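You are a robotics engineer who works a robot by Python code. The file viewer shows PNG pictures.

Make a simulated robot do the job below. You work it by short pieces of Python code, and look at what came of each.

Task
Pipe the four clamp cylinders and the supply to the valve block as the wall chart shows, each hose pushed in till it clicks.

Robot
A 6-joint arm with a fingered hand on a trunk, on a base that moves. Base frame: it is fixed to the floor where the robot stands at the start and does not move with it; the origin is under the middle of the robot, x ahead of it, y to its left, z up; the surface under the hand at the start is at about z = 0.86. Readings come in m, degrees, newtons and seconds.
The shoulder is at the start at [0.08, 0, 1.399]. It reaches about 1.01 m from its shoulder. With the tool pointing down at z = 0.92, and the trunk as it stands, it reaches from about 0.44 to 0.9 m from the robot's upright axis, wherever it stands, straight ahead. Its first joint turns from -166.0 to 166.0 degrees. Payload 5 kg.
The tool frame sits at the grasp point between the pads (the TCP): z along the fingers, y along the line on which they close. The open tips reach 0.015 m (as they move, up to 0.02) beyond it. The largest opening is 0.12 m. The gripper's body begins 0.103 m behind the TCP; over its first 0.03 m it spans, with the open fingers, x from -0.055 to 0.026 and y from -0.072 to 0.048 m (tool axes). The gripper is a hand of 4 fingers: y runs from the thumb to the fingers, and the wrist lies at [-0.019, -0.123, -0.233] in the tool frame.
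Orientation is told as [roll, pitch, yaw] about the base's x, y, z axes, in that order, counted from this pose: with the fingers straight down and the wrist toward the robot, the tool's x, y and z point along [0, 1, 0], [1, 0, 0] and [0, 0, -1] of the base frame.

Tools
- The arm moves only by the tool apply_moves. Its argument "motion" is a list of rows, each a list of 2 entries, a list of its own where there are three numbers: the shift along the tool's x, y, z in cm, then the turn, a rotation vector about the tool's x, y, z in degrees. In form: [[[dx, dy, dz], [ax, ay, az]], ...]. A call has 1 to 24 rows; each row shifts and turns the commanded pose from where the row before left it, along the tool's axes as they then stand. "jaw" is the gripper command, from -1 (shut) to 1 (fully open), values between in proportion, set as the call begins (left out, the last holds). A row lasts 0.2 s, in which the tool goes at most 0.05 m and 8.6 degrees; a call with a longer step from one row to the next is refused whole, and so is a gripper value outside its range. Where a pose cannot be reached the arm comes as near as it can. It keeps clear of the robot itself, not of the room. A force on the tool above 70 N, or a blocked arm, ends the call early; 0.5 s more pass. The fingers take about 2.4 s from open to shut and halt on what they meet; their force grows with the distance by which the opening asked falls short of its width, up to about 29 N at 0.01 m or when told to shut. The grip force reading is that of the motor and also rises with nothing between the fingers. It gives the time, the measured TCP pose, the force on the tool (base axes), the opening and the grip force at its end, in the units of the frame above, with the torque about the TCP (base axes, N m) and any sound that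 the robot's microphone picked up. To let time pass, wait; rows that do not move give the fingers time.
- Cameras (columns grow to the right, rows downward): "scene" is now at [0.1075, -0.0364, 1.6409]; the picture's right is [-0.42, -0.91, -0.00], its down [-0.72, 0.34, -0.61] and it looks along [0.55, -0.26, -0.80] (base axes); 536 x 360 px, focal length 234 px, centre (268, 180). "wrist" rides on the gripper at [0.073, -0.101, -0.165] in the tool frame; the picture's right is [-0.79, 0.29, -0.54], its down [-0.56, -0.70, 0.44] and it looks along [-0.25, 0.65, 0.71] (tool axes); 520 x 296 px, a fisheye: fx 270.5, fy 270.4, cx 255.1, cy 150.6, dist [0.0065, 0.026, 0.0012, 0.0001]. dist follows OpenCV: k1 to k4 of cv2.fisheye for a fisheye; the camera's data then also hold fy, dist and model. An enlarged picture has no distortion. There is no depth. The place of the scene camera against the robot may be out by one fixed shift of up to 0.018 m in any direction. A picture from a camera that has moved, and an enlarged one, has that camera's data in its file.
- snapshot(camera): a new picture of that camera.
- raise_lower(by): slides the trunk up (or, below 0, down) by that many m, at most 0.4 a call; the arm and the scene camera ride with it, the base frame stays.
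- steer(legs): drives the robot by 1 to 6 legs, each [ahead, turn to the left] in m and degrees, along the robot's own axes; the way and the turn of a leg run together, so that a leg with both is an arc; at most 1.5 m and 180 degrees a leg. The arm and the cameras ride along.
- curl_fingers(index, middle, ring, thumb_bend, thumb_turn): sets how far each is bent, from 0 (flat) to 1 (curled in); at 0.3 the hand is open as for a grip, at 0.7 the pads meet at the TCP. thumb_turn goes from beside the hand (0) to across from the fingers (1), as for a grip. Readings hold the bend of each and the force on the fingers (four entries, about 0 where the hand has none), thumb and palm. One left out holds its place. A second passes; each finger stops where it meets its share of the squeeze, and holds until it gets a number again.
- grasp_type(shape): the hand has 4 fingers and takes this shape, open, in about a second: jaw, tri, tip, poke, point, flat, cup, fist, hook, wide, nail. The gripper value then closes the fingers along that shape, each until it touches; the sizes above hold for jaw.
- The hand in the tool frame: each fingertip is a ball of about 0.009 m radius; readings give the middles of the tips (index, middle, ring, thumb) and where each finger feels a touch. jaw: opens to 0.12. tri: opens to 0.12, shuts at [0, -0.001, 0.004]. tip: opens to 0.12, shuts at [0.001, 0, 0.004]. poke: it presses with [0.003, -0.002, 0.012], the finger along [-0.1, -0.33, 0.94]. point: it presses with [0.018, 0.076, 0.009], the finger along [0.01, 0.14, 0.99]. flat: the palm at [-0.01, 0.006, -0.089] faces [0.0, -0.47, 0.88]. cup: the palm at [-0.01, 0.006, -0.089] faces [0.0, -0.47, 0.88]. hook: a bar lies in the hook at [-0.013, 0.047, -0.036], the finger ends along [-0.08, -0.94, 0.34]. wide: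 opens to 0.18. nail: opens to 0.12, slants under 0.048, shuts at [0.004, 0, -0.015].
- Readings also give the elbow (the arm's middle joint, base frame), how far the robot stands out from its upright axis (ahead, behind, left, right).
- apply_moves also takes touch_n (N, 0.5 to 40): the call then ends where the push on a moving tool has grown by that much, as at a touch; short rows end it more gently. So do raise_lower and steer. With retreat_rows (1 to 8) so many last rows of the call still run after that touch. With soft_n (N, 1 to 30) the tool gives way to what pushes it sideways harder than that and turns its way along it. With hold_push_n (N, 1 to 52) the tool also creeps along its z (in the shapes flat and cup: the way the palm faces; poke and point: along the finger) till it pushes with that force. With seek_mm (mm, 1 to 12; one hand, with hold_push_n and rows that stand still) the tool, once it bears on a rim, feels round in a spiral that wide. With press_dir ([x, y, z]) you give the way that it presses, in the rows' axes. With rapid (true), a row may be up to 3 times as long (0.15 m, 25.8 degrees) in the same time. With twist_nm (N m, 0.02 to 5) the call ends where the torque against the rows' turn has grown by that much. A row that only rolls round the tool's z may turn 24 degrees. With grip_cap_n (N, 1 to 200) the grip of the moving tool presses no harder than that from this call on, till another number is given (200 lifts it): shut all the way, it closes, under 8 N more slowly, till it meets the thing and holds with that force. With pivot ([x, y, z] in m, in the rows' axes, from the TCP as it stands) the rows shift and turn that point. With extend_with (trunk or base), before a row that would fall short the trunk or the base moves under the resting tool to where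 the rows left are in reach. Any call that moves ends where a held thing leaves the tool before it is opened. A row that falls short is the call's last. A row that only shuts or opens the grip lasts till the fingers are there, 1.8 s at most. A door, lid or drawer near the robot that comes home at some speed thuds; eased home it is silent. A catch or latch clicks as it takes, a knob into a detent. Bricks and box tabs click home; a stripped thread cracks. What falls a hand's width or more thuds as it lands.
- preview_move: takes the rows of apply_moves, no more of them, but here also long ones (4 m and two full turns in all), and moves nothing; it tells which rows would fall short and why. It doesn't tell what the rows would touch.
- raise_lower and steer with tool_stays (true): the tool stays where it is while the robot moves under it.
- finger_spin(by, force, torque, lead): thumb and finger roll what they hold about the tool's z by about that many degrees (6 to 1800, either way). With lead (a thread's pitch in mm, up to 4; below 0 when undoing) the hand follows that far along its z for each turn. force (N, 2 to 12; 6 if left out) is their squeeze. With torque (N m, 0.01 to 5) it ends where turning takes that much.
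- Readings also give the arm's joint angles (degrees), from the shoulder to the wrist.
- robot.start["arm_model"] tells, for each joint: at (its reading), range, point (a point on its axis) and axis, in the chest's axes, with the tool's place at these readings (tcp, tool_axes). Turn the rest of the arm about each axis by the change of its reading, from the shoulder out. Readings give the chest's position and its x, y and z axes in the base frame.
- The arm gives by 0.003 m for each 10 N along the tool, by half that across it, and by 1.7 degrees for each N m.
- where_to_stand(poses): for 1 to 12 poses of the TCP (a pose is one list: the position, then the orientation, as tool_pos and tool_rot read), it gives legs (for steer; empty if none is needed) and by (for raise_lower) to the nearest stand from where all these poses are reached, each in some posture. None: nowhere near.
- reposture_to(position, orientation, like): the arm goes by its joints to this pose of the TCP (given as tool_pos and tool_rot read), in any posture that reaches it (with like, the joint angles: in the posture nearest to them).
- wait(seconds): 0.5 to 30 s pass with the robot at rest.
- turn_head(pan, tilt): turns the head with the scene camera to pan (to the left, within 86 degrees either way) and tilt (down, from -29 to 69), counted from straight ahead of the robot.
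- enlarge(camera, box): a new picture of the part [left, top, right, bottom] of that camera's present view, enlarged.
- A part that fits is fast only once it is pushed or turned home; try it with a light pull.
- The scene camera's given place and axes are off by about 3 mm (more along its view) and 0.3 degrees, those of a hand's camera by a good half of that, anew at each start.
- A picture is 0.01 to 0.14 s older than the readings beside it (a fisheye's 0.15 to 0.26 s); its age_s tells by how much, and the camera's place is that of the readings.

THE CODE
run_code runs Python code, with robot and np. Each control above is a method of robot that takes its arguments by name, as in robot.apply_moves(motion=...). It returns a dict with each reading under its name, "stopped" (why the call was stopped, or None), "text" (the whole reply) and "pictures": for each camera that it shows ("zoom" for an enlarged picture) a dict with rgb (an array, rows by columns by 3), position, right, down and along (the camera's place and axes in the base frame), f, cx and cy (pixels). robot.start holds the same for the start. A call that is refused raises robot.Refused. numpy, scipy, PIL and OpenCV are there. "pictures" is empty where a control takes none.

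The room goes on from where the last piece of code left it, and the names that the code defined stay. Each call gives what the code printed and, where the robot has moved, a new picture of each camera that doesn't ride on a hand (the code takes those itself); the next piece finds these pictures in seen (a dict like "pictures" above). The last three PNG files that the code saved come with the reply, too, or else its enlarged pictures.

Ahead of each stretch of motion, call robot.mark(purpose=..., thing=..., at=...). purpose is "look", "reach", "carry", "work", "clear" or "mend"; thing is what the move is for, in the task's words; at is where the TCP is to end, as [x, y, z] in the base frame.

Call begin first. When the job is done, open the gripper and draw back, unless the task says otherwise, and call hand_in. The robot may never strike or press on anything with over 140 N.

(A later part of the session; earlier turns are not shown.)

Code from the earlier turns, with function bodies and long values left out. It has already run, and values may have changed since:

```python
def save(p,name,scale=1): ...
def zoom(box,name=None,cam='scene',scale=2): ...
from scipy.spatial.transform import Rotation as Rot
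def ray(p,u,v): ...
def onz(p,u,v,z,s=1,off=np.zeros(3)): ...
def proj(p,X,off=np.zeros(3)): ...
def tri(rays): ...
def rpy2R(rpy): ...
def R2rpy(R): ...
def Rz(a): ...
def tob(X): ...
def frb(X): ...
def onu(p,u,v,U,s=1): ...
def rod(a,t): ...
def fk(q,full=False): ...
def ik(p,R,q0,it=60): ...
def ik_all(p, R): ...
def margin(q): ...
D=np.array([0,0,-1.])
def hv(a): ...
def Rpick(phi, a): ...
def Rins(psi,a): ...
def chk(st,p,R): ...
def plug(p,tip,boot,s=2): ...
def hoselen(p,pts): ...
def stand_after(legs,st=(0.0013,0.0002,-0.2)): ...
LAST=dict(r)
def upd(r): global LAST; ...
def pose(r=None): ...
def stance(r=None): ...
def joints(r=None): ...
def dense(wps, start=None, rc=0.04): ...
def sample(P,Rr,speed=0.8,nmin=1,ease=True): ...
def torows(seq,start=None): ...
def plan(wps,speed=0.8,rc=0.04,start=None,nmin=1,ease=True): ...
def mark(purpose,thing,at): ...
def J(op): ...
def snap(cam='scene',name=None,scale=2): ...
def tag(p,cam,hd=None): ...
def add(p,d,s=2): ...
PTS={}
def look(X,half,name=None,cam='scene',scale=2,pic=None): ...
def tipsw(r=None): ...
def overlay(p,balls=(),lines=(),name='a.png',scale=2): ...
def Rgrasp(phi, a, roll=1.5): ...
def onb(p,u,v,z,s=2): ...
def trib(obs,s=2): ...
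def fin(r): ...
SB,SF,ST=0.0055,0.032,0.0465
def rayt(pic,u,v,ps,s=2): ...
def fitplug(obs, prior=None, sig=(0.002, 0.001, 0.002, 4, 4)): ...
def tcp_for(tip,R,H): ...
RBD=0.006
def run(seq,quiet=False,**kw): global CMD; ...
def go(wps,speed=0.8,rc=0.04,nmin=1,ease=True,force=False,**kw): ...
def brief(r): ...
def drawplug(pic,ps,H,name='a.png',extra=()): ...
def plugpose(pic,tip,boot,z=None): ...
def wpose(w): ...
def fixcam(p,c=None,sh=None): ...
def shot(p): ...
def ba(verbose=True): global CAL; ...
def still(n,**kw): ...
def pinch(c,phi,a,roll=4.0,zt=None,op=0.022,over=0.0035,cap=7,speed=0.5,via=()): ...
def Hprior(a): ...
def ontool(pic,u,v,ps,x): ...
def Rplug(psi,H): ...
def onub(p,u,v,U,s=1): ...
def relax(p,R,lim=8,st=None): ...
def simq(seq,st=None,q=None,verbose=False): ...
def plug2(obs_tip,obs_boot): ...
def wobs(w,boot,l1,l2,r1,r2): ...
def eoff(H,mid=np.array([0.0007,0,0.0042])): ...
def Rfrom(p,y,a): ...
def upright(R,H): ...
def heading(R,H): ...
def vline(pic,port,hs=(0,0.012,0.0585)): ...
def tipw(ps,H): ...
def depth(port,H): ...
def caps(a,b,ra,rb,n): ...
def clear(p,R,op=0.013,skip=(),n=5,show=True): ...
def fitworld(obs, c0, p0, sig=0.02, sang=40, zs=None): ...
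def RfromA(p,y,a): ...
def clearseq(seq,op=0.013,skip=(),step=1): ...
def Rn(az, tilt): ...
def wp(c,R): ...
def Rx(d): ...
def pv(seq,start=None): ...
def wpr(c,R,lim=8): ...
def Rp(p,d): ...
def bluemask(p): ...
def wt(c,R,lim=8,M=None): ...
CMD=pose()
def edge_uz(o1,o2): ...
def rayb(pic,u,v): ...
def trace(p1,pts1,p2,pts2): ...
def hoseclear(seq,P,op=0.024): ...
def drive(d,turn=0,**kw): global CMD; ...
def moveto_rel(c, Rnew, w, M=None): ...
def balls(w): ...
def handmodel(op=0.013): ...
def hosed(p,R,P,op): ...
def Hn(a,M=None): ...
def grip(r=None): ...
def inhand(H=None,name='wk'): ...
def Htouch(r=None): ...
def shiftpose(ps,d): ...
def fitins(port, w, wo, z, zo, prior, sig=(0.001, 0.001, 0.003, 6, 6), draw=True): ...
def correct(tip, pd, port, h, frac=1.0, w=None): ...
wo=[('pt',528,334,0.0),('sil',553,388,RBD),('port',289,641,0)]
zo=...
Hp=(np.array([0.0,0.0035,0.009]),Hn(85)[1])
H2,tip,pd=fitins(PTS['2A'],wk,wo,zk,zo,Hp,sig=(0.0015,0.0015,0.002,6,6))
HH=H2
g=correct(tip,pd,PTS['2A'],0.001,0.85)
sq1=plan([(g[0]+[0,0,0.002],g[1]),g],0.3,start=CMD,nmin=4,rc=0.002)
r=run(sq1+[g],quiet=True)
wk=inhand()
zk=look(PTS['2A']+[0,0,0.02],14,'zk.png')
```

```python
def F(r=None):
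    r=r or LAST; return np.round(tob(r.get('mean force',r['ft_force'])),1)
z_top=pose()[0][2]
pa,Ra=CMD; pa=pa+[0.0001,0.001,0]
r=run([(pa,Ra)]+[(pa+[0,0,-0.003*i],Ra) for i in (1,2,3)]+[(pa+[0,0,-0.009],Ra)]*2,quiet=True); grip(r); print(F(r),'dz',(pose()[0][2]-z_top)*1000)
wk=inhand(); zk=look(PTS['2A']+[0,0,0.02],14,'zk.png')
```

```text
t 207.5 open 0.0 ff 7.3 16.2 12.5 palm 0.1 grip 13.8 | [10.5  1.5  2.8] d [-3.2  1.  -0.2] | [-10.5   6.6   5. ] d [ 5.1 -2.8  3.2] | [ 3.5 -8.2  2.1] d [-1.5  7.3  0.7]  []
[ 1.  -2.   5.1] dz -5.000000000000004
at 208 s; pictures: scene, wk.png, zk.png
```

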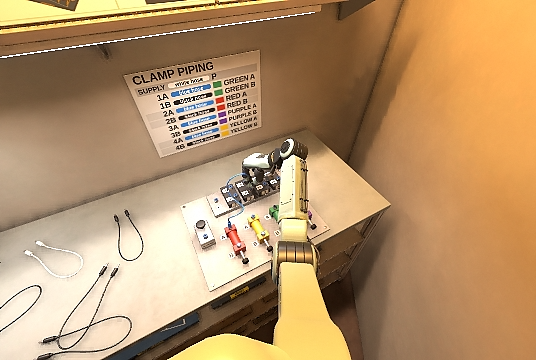

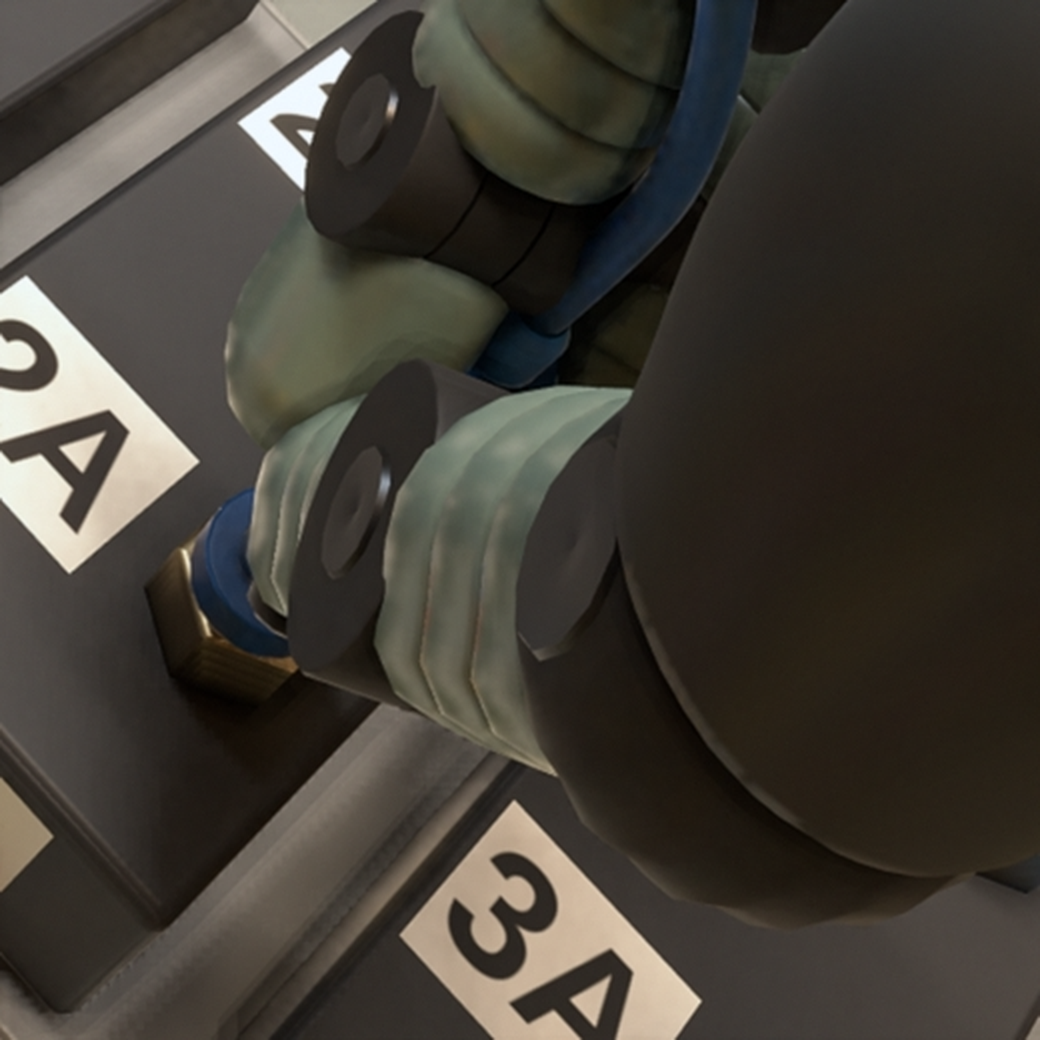

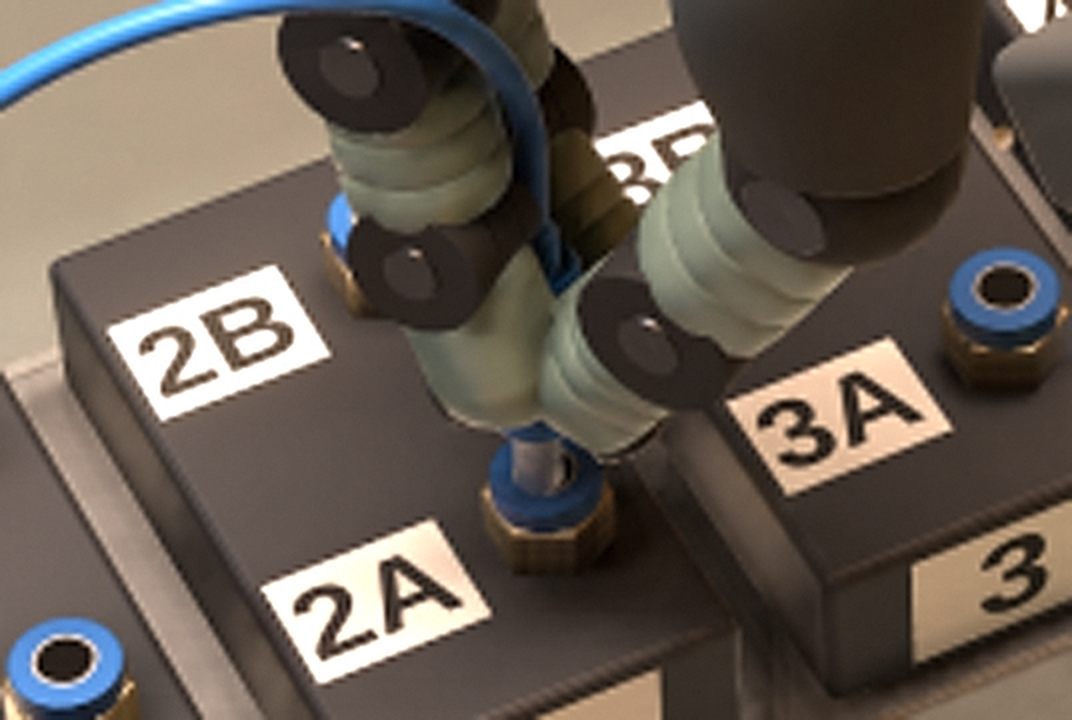

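```python
pa,Ra=CMD; pa=pa+[0.0003,-0.0014,0]
r=run([(pa,Ra)]*2+[(pa+[0,0,-0.002*i],Ra) for i in (1,2)]+[(pa+[0,0,-0.004],Ra)]*2,quiet=True); grip(r); print(F(r),'dz',(pose()[0][2]-z_top)*1000)
zk=look(PTS['2A']+[0,0,0.02],14,'zk.png')
```

```text
t 208.9 open 0.0 ff 6.7 15.0 12.2 palm 0.1 grip 14.0 | [10.5  1.5  2.8] d [-3.5  0.1 -1.7] | [-11.2   4.6   4.8] d [6.  0.6 4.2] | [ 4.3 -7.5  2.1] d [-1.6  6.1  1.4]  []
[ 2.2 -2.9  3.4] dz -9.800000000000031
at 209 s; pictures: scene, zk.png
```

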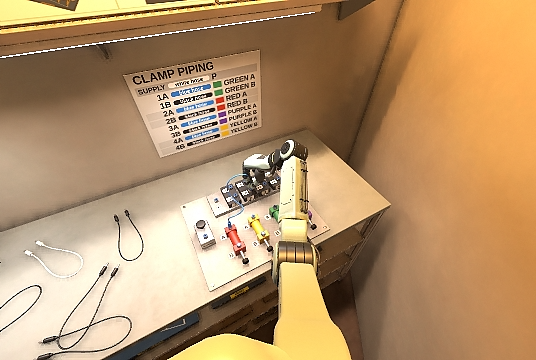

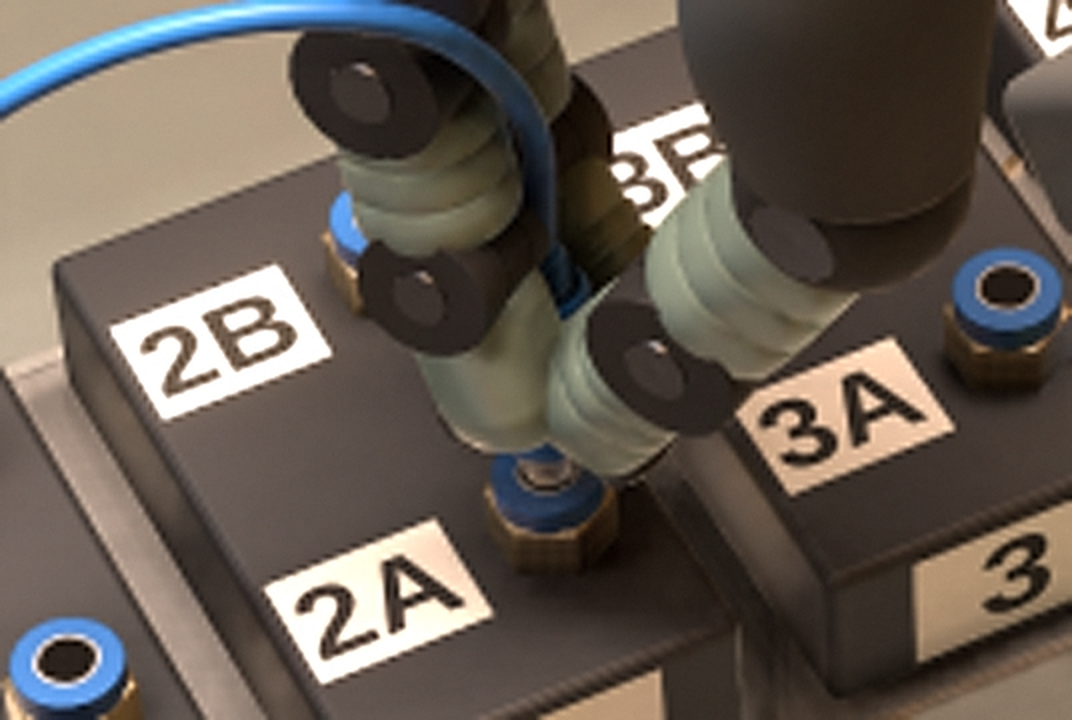

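```python
pa,Ra=CMD; piv=pa+(PTS['2A']-pose()[0]); piv[:2]=pa[:2]
dR=Rot.from_rotvec(np.array([-0.93,0.37,0])*np.radians(3.5)).as_matrix(); print(dR@[0,0,1])
pb=piv+dR@(pa-piv)+[0.0006,-0.0006,0]; Rb=dR@Ra
r=run([(pb+[0,0,-0.002*i],Rb) for i in range(1,6)]+[(pb+[0,0,-0.010],Rb)]*2,quiet=True); grip(r); print(F(r),'dz',(pose()[0][2]-z_top)*1000)
zk=look(PTS['2A']+[0,0,0.02],14,'zk.png')
```

```text
[0.0226 0.0568 0.9981]
  t 210.4 open 0.0 ff 5.8 11.0 14.7 palm 0.1 grip 14.1 | [11.   0.7  2.8] d [-3.6  4.  -3.2] | [-10.    2.5   3.7] d [ 5.   2.8 -1.4] | [ 3.6 -7.   2.1] d [-1.2  7.2  1.6]  []
[-5.  -1.3 13.8] dz -13.199999999999989
at 210 s; pictures: scene, zk.png
```

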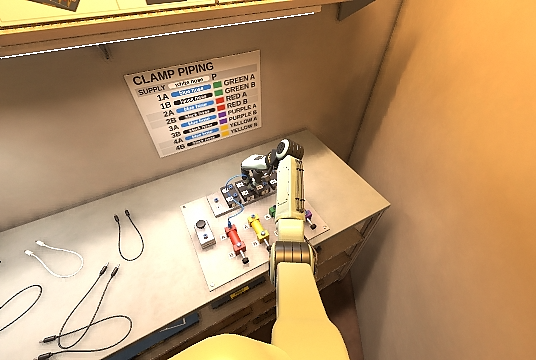

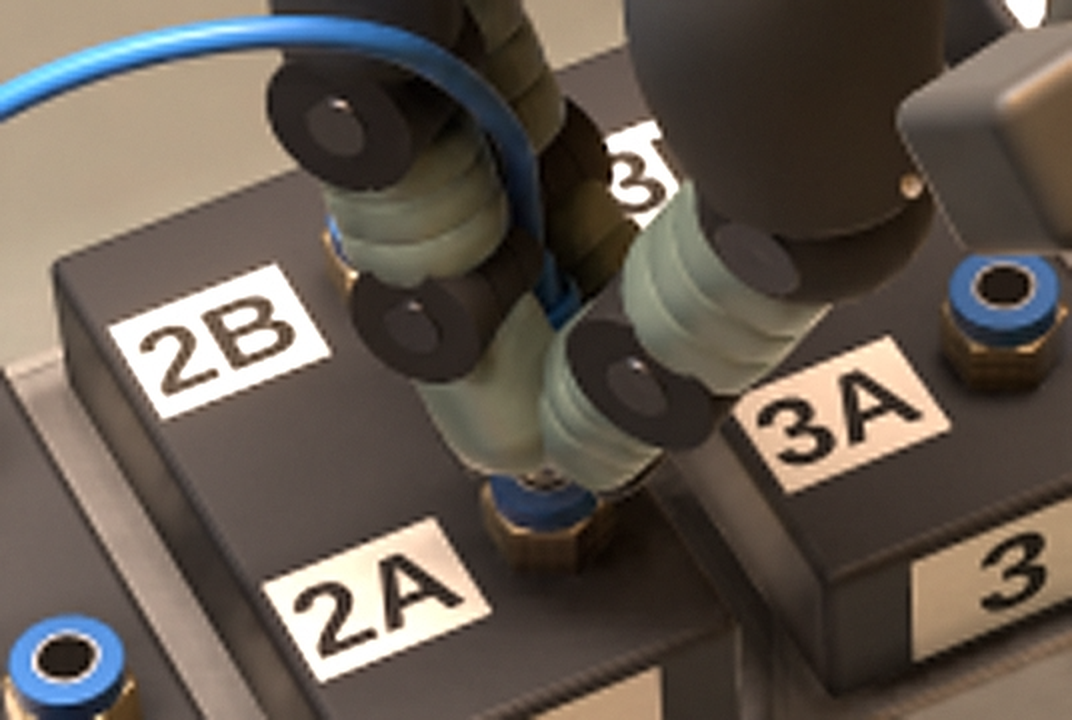

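```python
pa,Ra=CMD; pb=pa+[-0.001,-0.0002,0]
r=run([(pb+[0,0,-0.002*i],Ra) for i in range(1,3)]+[(pb+[0,0,-0.004],Ra)]*2,quiet=True); grip(r); print(F(r),'dz',(pose()[0][2]-z_top)*1000)
zk=look(PTS['2A']+[0,0,0.02],14,'zk.png')
```

```text
t 211.3 open 0.0 ff 7.0 11.3 13.3 palm 0.0 grip 13.7 | [10.   0.5  2.7] d [-3.1  6.1 -6.1] | [-11.9   1.9   3.9] d [ 7.4  4.1 -3.3] | [ 3.6 -7.   2.1] d [-1.6  7.2  0.7]  []
[-5.6 -1.9 16. ] dz -16.800000000000036
at 211 s; pictures: scene, zk.png
```

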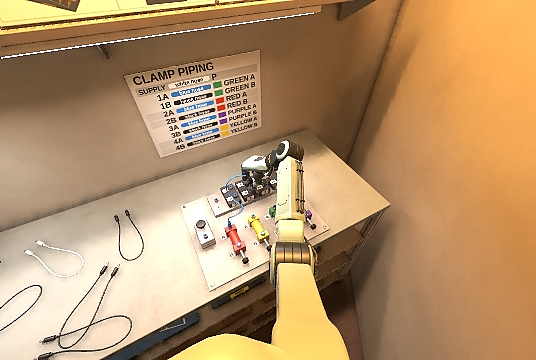

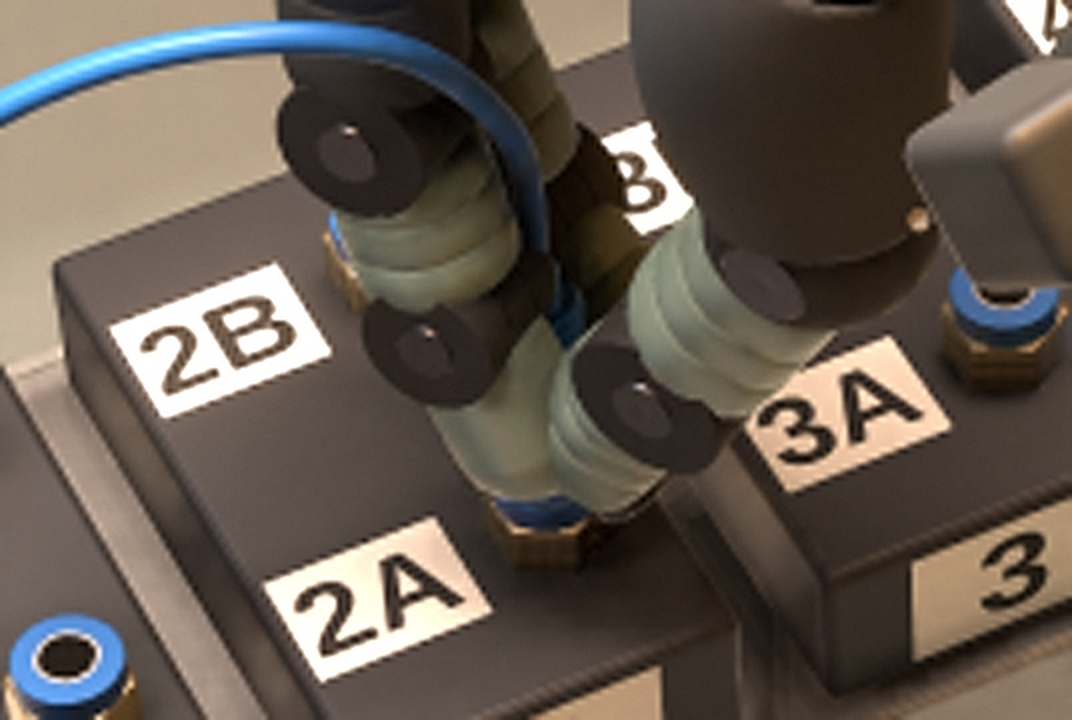

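```python
wk=inhand(); zk=look(PTS['2A']+[0,0,0.025],9,'zk.png')
overlay(zk,[(PTS['2A'],0.003,'white'),(PTS['2A']+[0,0,0.032],0.0033,'yellow')],[(PTS['2A'],PTS['2A']+[0,0,0.032],'red')],'zko.png')
overlay(wk,[(PTS['2A'],0.003,'white'),(PTS['2A']+[0,0,0.032],0.0033,'yellow')],[(PTS['2A'],PTS['2A']+[0,0,0.032],'red')],'wko.png')
print(LAST['wrist_torque'],tob(LAST['wrist_torque']))
```

```text
[-0.05, 0.02, 0.01] [-0.0538 -0.0009  0.01  ]
at 211 s; pictures: zk.png, zko.png, wko.png
```

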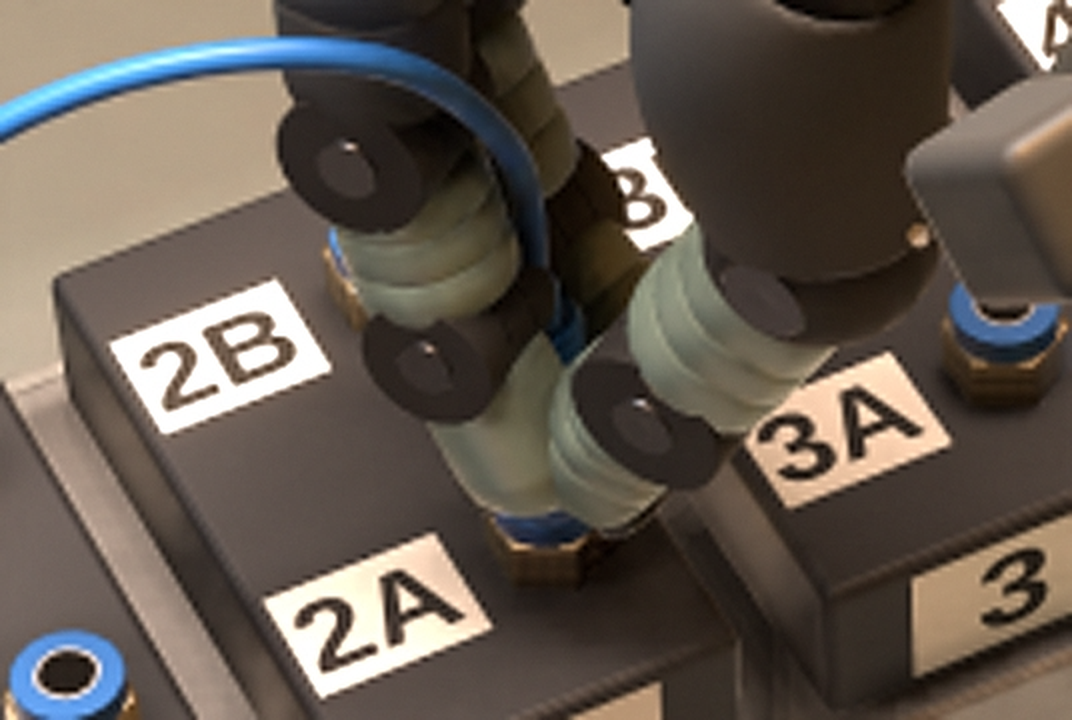

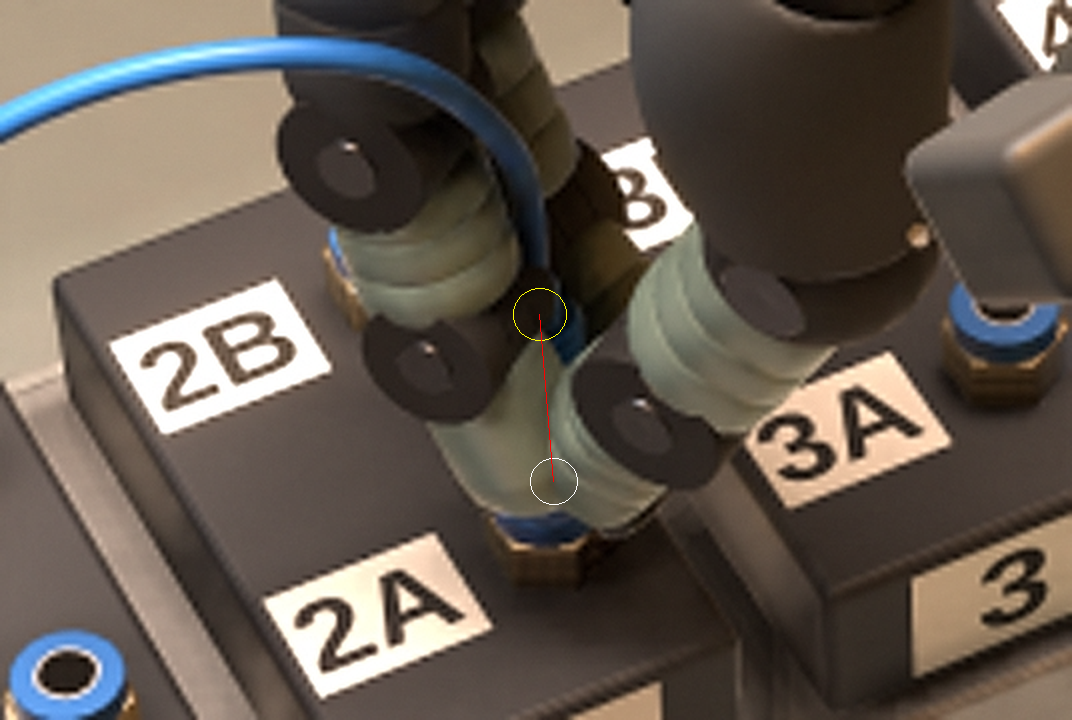

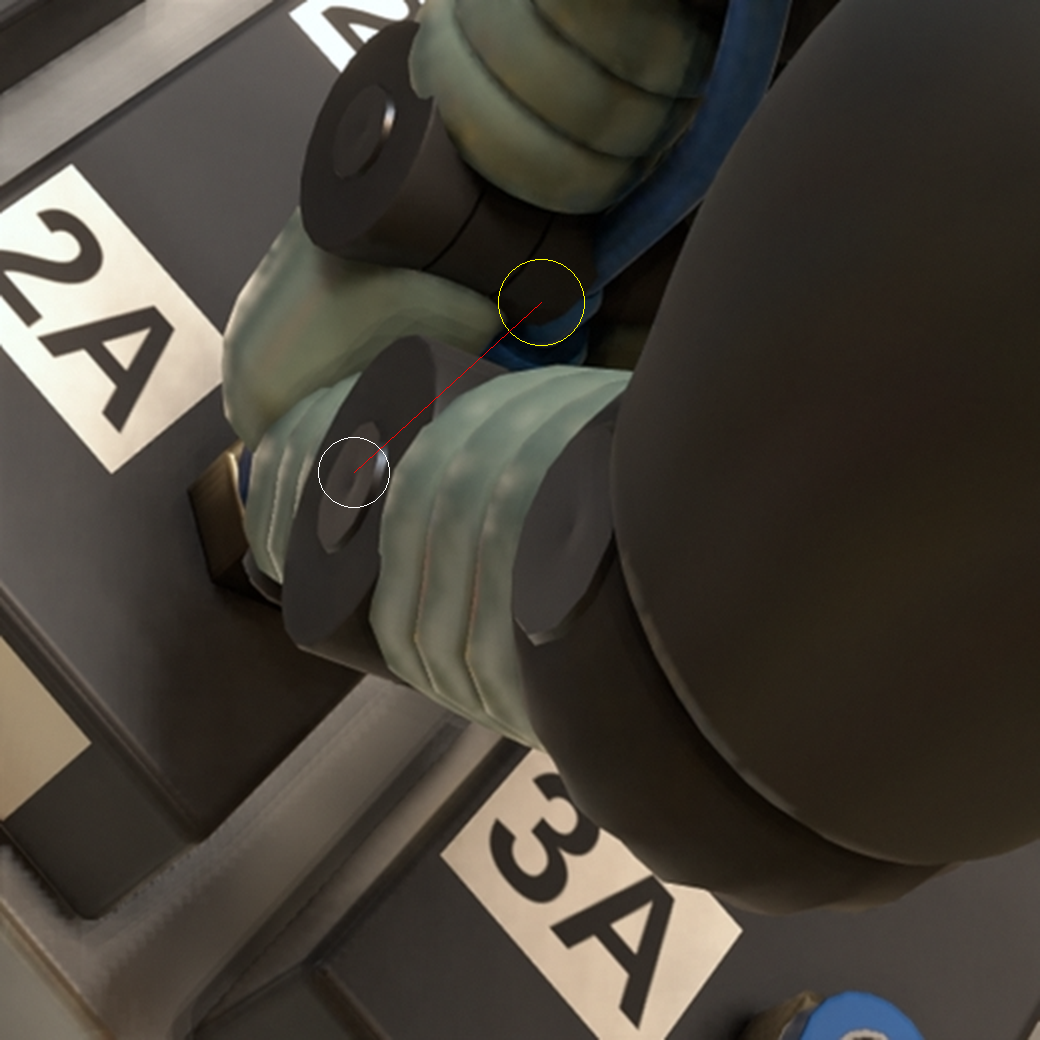

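```python
pa,Ra=CMD; pb=pa+[-0.002,-0.0006,0]
r=run([(pb+[0,0,-0.0015*i],Ra) for i in range(1,3)]+[(pb+[0,0,-0.003],Ra)]*2,quiet=True); grip(r); print(F(r),'dz',(pose()[0][2]-z_top)*1000)
zk=look(PTS['2A']+[0,0,0.025],14,'zk.png'); wk=inhand()
```

```text
t 212.2 open 0.0 ff 5.8 11.0 12.0 palm 0.0 grip 13.8 | [10.5  0.6  3.4] d [ -2.3   9.1 -15.7] | [-12.4   0.1   2.7] d [ 7.3  5.1 -3.4] | [ 2.4 -5.8  1.7] d [-0.7  4.9  0.8]  []
[-3.2 -1.  11.1] dz -22.199999999999996
at 212 s; pictures: scene, zk.png, wk.png
```

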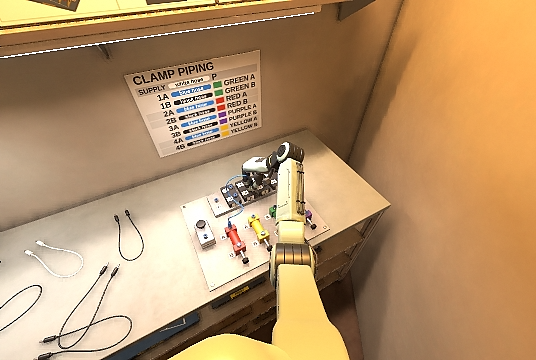

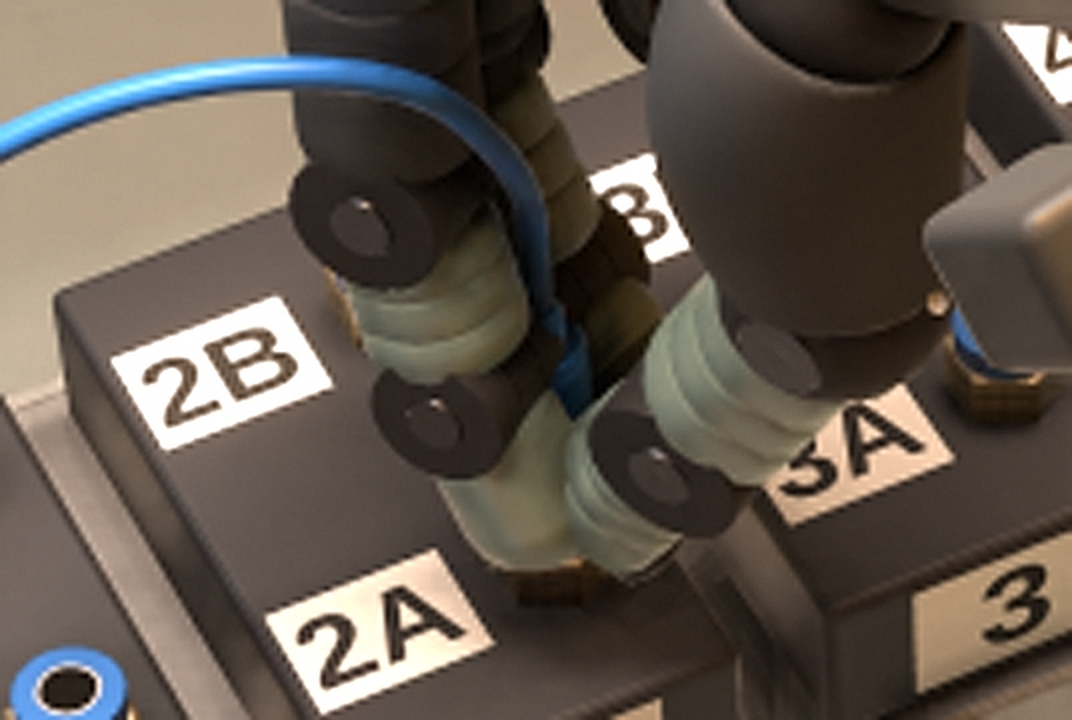

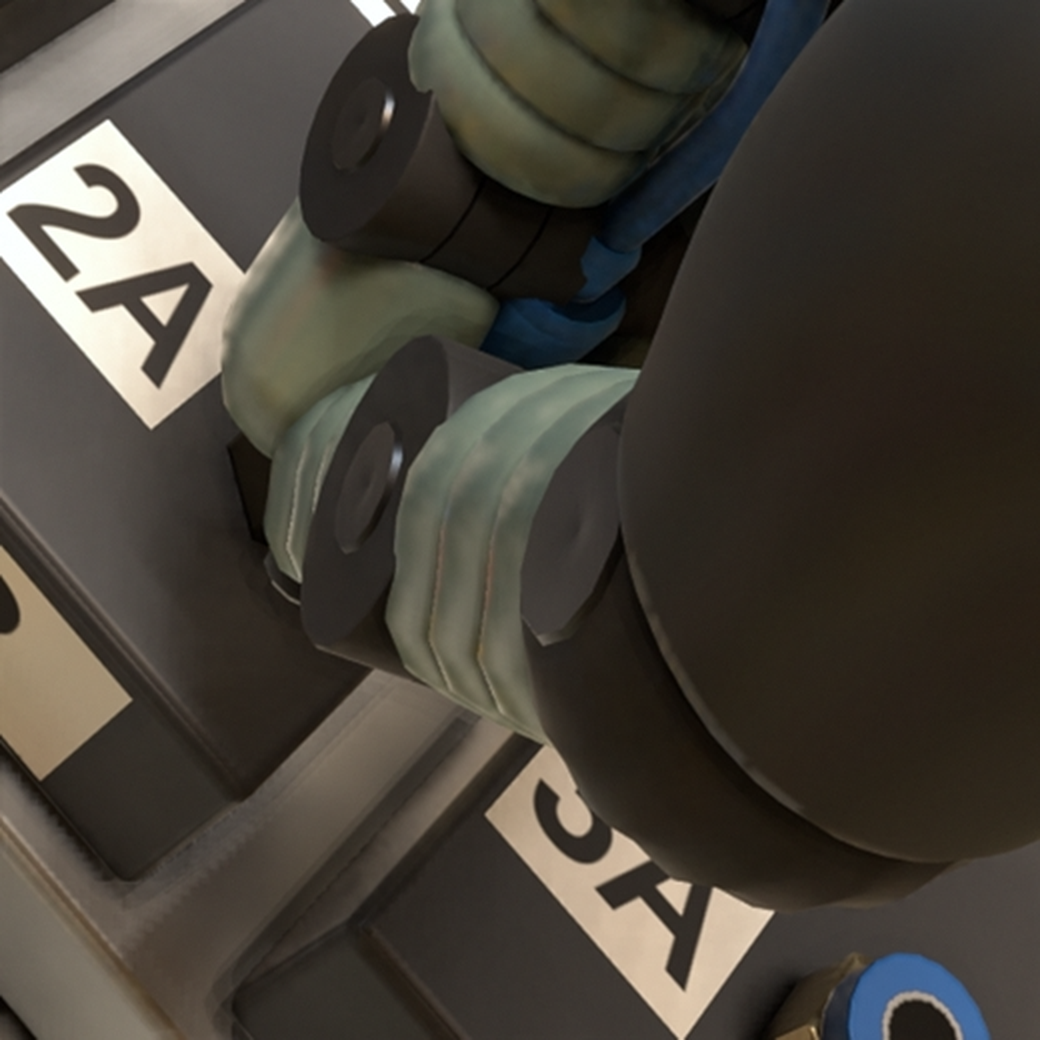

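```python
mark('mend','blue hose in valve port 2A, not yet clicked',pose()[0]+[0,0,0.012])
pa,Ra=CMD; pb=pa+[0,0,0.004]
r=run([(pb,Ra)]*5,jaw=J(0.03),quiet=True); grip(r); print(F(r))
zk=look(PTS['2A']+[0,0,0.025],14,'zk.png'); wk=inhand()
overlay(zk,[(PTS['2A'],0.003,'white'),(PTS['2A']+[0,0,0.032],0.0033,'yellow')],[(PTS['2A'],PTS['2A']+[0,0,0.032],'red')],'zko.png')
```

```text
t 213.6 open 30.2 ff 0.0 0.0 0.0 palm 0.0 grip 0.0 | [11.9 23.8  5.2] | [-10.2  24.3   5.8] | [  0.5 -25.2   4.2]  []
[-0.7 -0.6  0.7]
at 214 s; pictures: scene, zk.png, wk.png, zko.png
```

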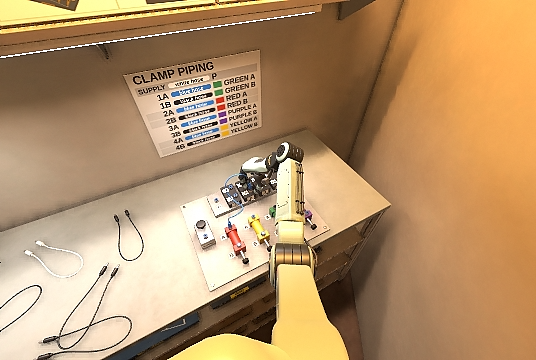

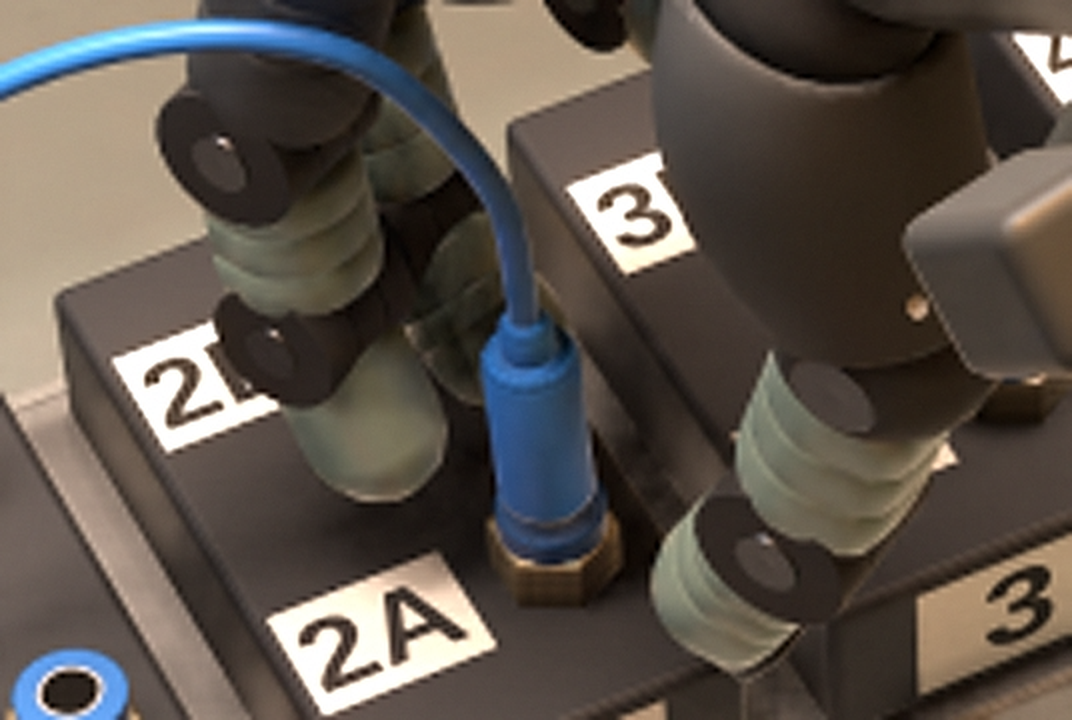

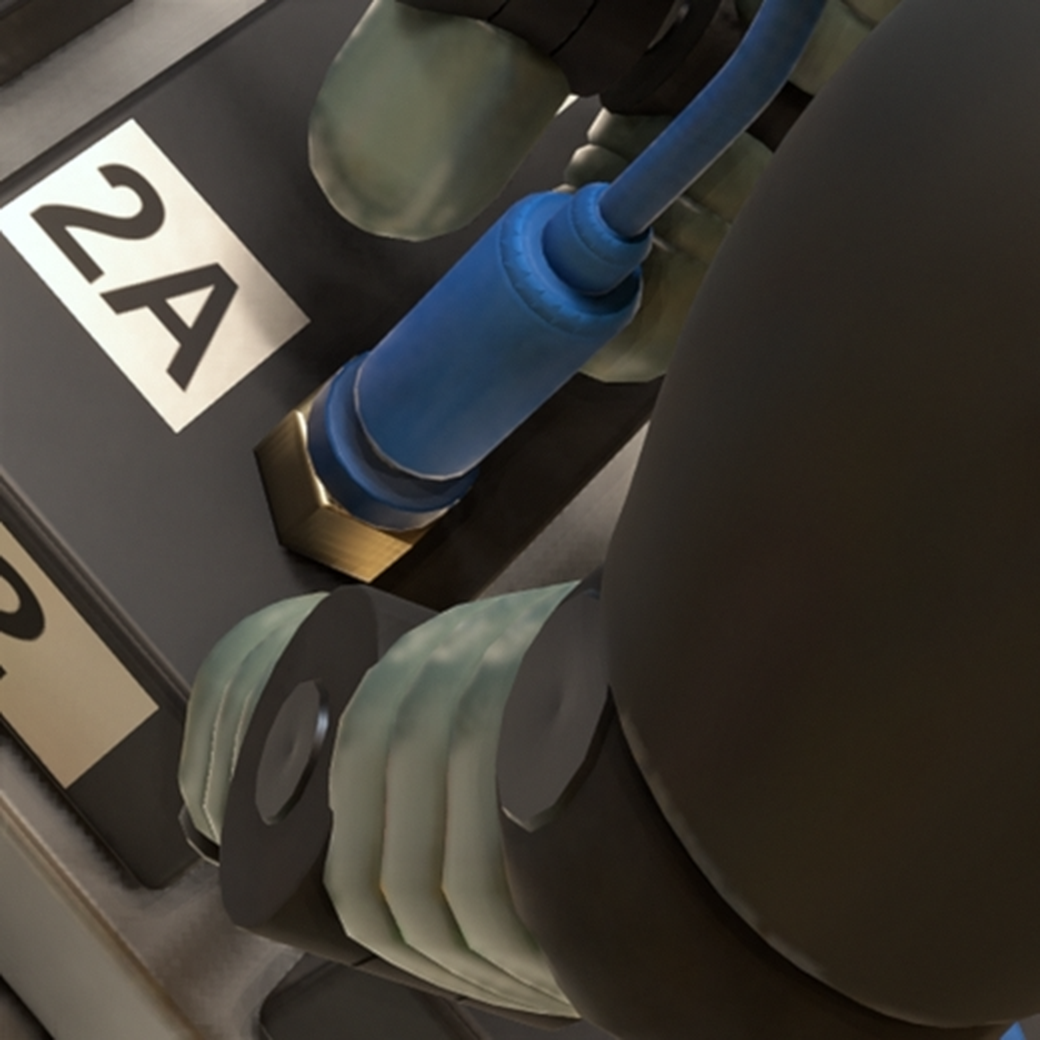

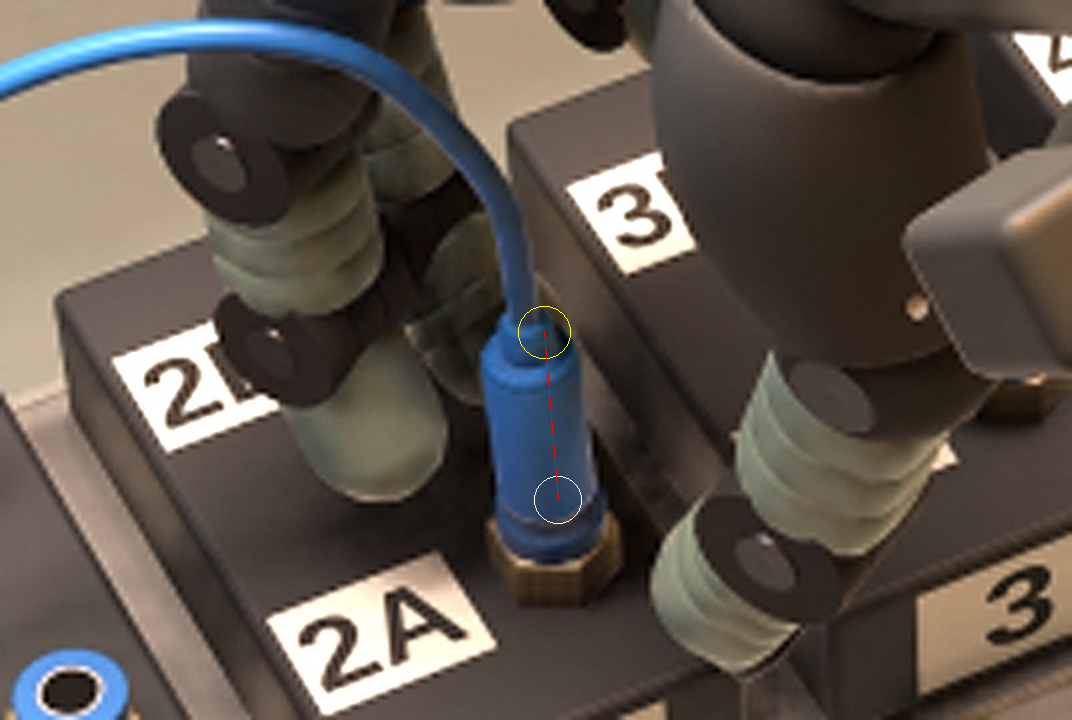

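```python
P_,R_=wpose(wk)
Hp=(R_.T@(PTS['2A']+[0,0,0.016]-P_),R_.T@D)
wo=[('pt',616,220,0.0),('sil',505,217,RBD),('sil',372,350,RBD),('sil',628,322,RBD),('sil',478,465,RBD),('port',405,422,0)]
zo=[('pt',526,326,0.0),('sil',481,372,RBD),('sil',497,492,RBD),('sil',581,360,RBD),('sil',598,485,RBD),('port',550,502,0),('ball',380,436,0),('ball',722,592,3)]
H2,tip,pd=fitins(PTS['2A'],wk,wo,zk,zo,Hp,sig=(0.003,0.003,0.003,6,6))
print(R_)
```

```text
C [ 0.002   0.0065 -0.005 ] a 83.9 yaw -6.8 hand [ 1.2 -2.6 -0.8] cam [-0.3 -1.2  0. ] maxres 1.4
tip-port mm [ -0.7  -0.4 -13. ] sd [1.7 0.4 1.5] dir [-0.0356 -0.0236 -0.9991]
[[-0.3964  0.9175  0.0321]
 [ 0.9129  0.3902  0.1199]
 [ 0.0974  0.0768 -0.9923]]
at 214 s; pictures: zko.png
```

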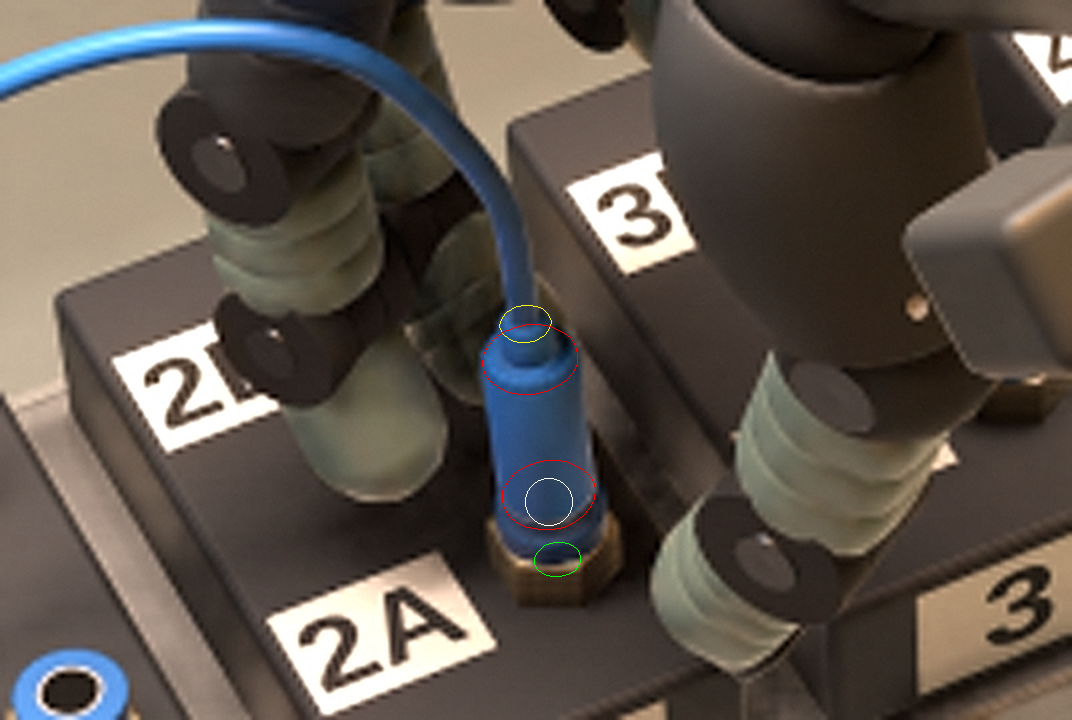

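```python
sh=P_+R_@(H2[0]-0.0125*H2[1])   # shoulder, in the frame of the wrist reading
G=np.array([0.0003,0.004,0.004]); Rv=Rins(113,88)
g=moveto_rel(sh+[0,0,0.0105],Rv,wk,G); sq1=plan([g],0.3,start=CMD); print(simq(sq1))
mark('work','blue hose into valve port 2A',g[0]-[0,0,0.005])
r=run(sq1,quiet=True); r=still(3,jaw=-1,grip_cap_n=4); grip(r); print(F(r))
zk=look(PTS['2A']+[0,0,0.025],14,'zk.png'); wk=inhand()
```

```text
{'n': 4, 'margin': 27.8, 'err': 0.0, 'step': 2.5, 'elbowz': 1.124, 'wristz': 1.203, 'wall': 0.422, 'q': array([-61.5,  41.6,  69. ,  29.1, -87.2, -46.5])}
  t 216.8 open 0.1 ff 0.1 0.0 0.0 palm 0.1 grip 4.4 | [11.2  2.9  4.9] | [-12.    4.2   5. ] | [ 0.  -7.7  4. ]  []
[ 0.1 -0.   0. ]
at 217 s; pictures: scene, zk.png, wk.png
```

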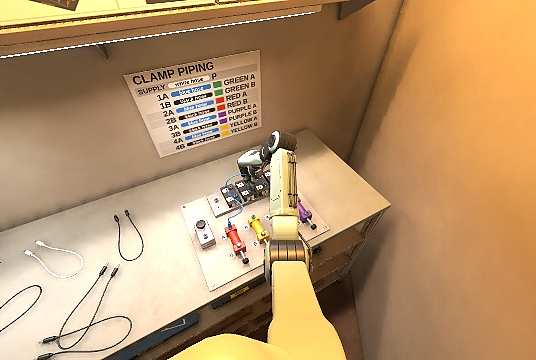

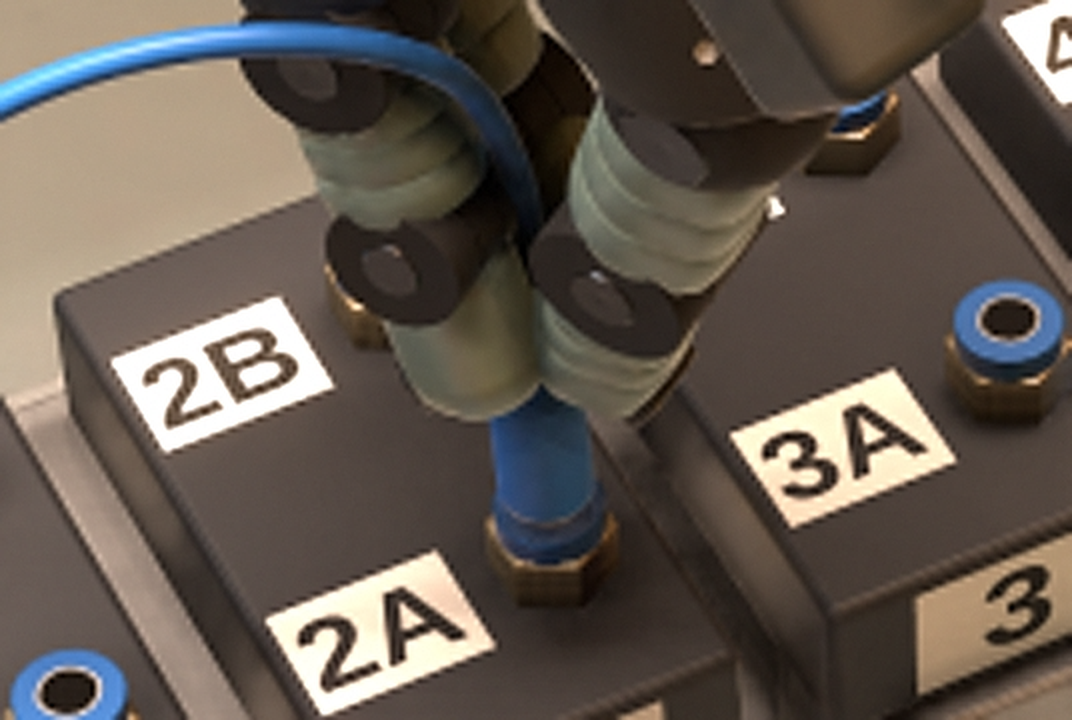

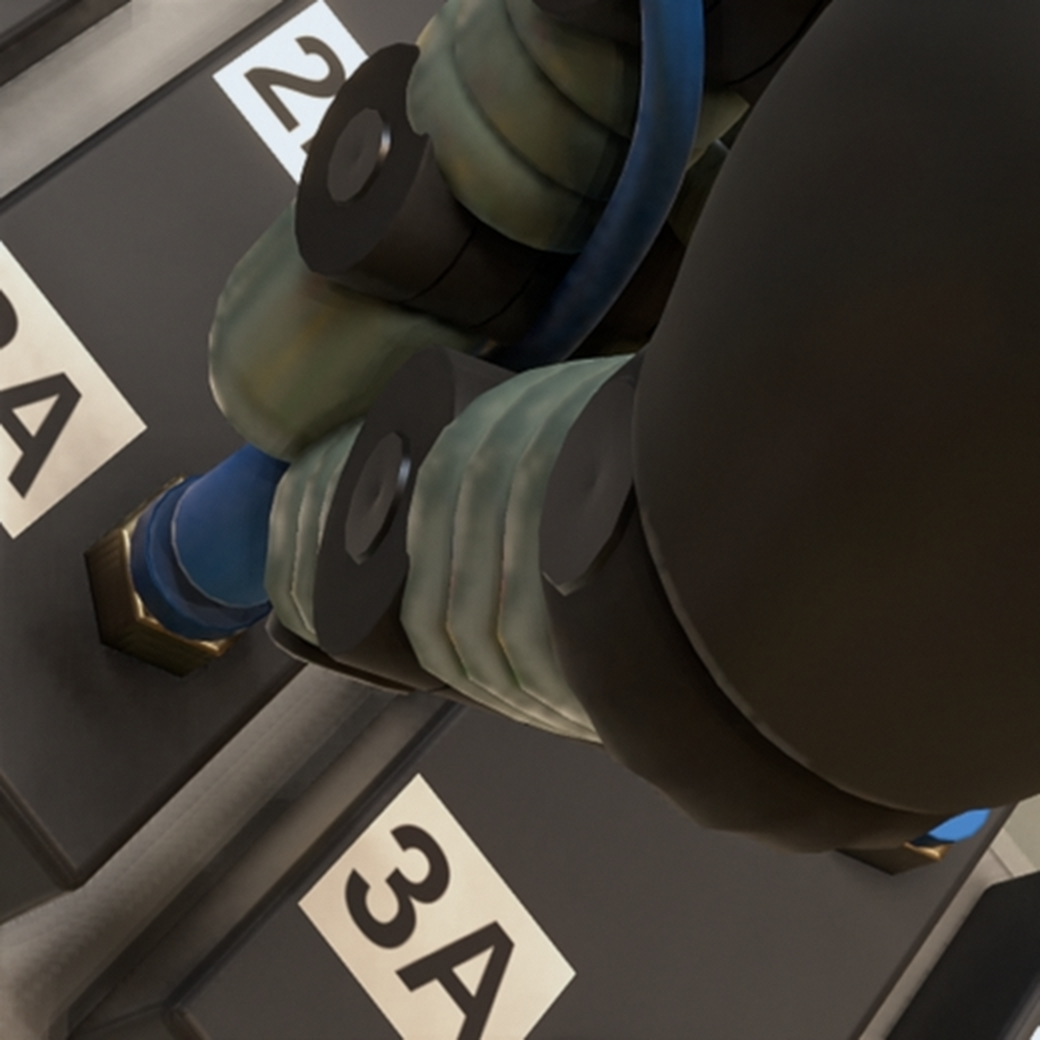

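```python
z_top=pose()[0][2]; pa,Ra=CMD
r=run([(pa+[0,0,-0.003*i],Ra) for i in range(1,6)]+[(pa+[0,0,-0.015],Ra)]*2,quiet=True,grip_cap_n=12); grip(r); print(F(r),'dz',(pose()[0][2]-z_top)*1000)
zk=look(PTS['2A']+[0,0,0.025],14,'zk.png'); wk=inhand()
```

```text
t 220.9 open 0.1 ff 10.7 0.0 0.0 palm 0.0 grip 4.6 | [10.9 -1.2  3.9] d [-4.7  0.4  3.1] | [-11.1  -0.5   4.2] | [ 0.1 -9.   3.6]  []
[-1.3 -1.5  9.5] dz -8.000000000000007
at 221 s; pictures: scene, zk.png, wk.png
```

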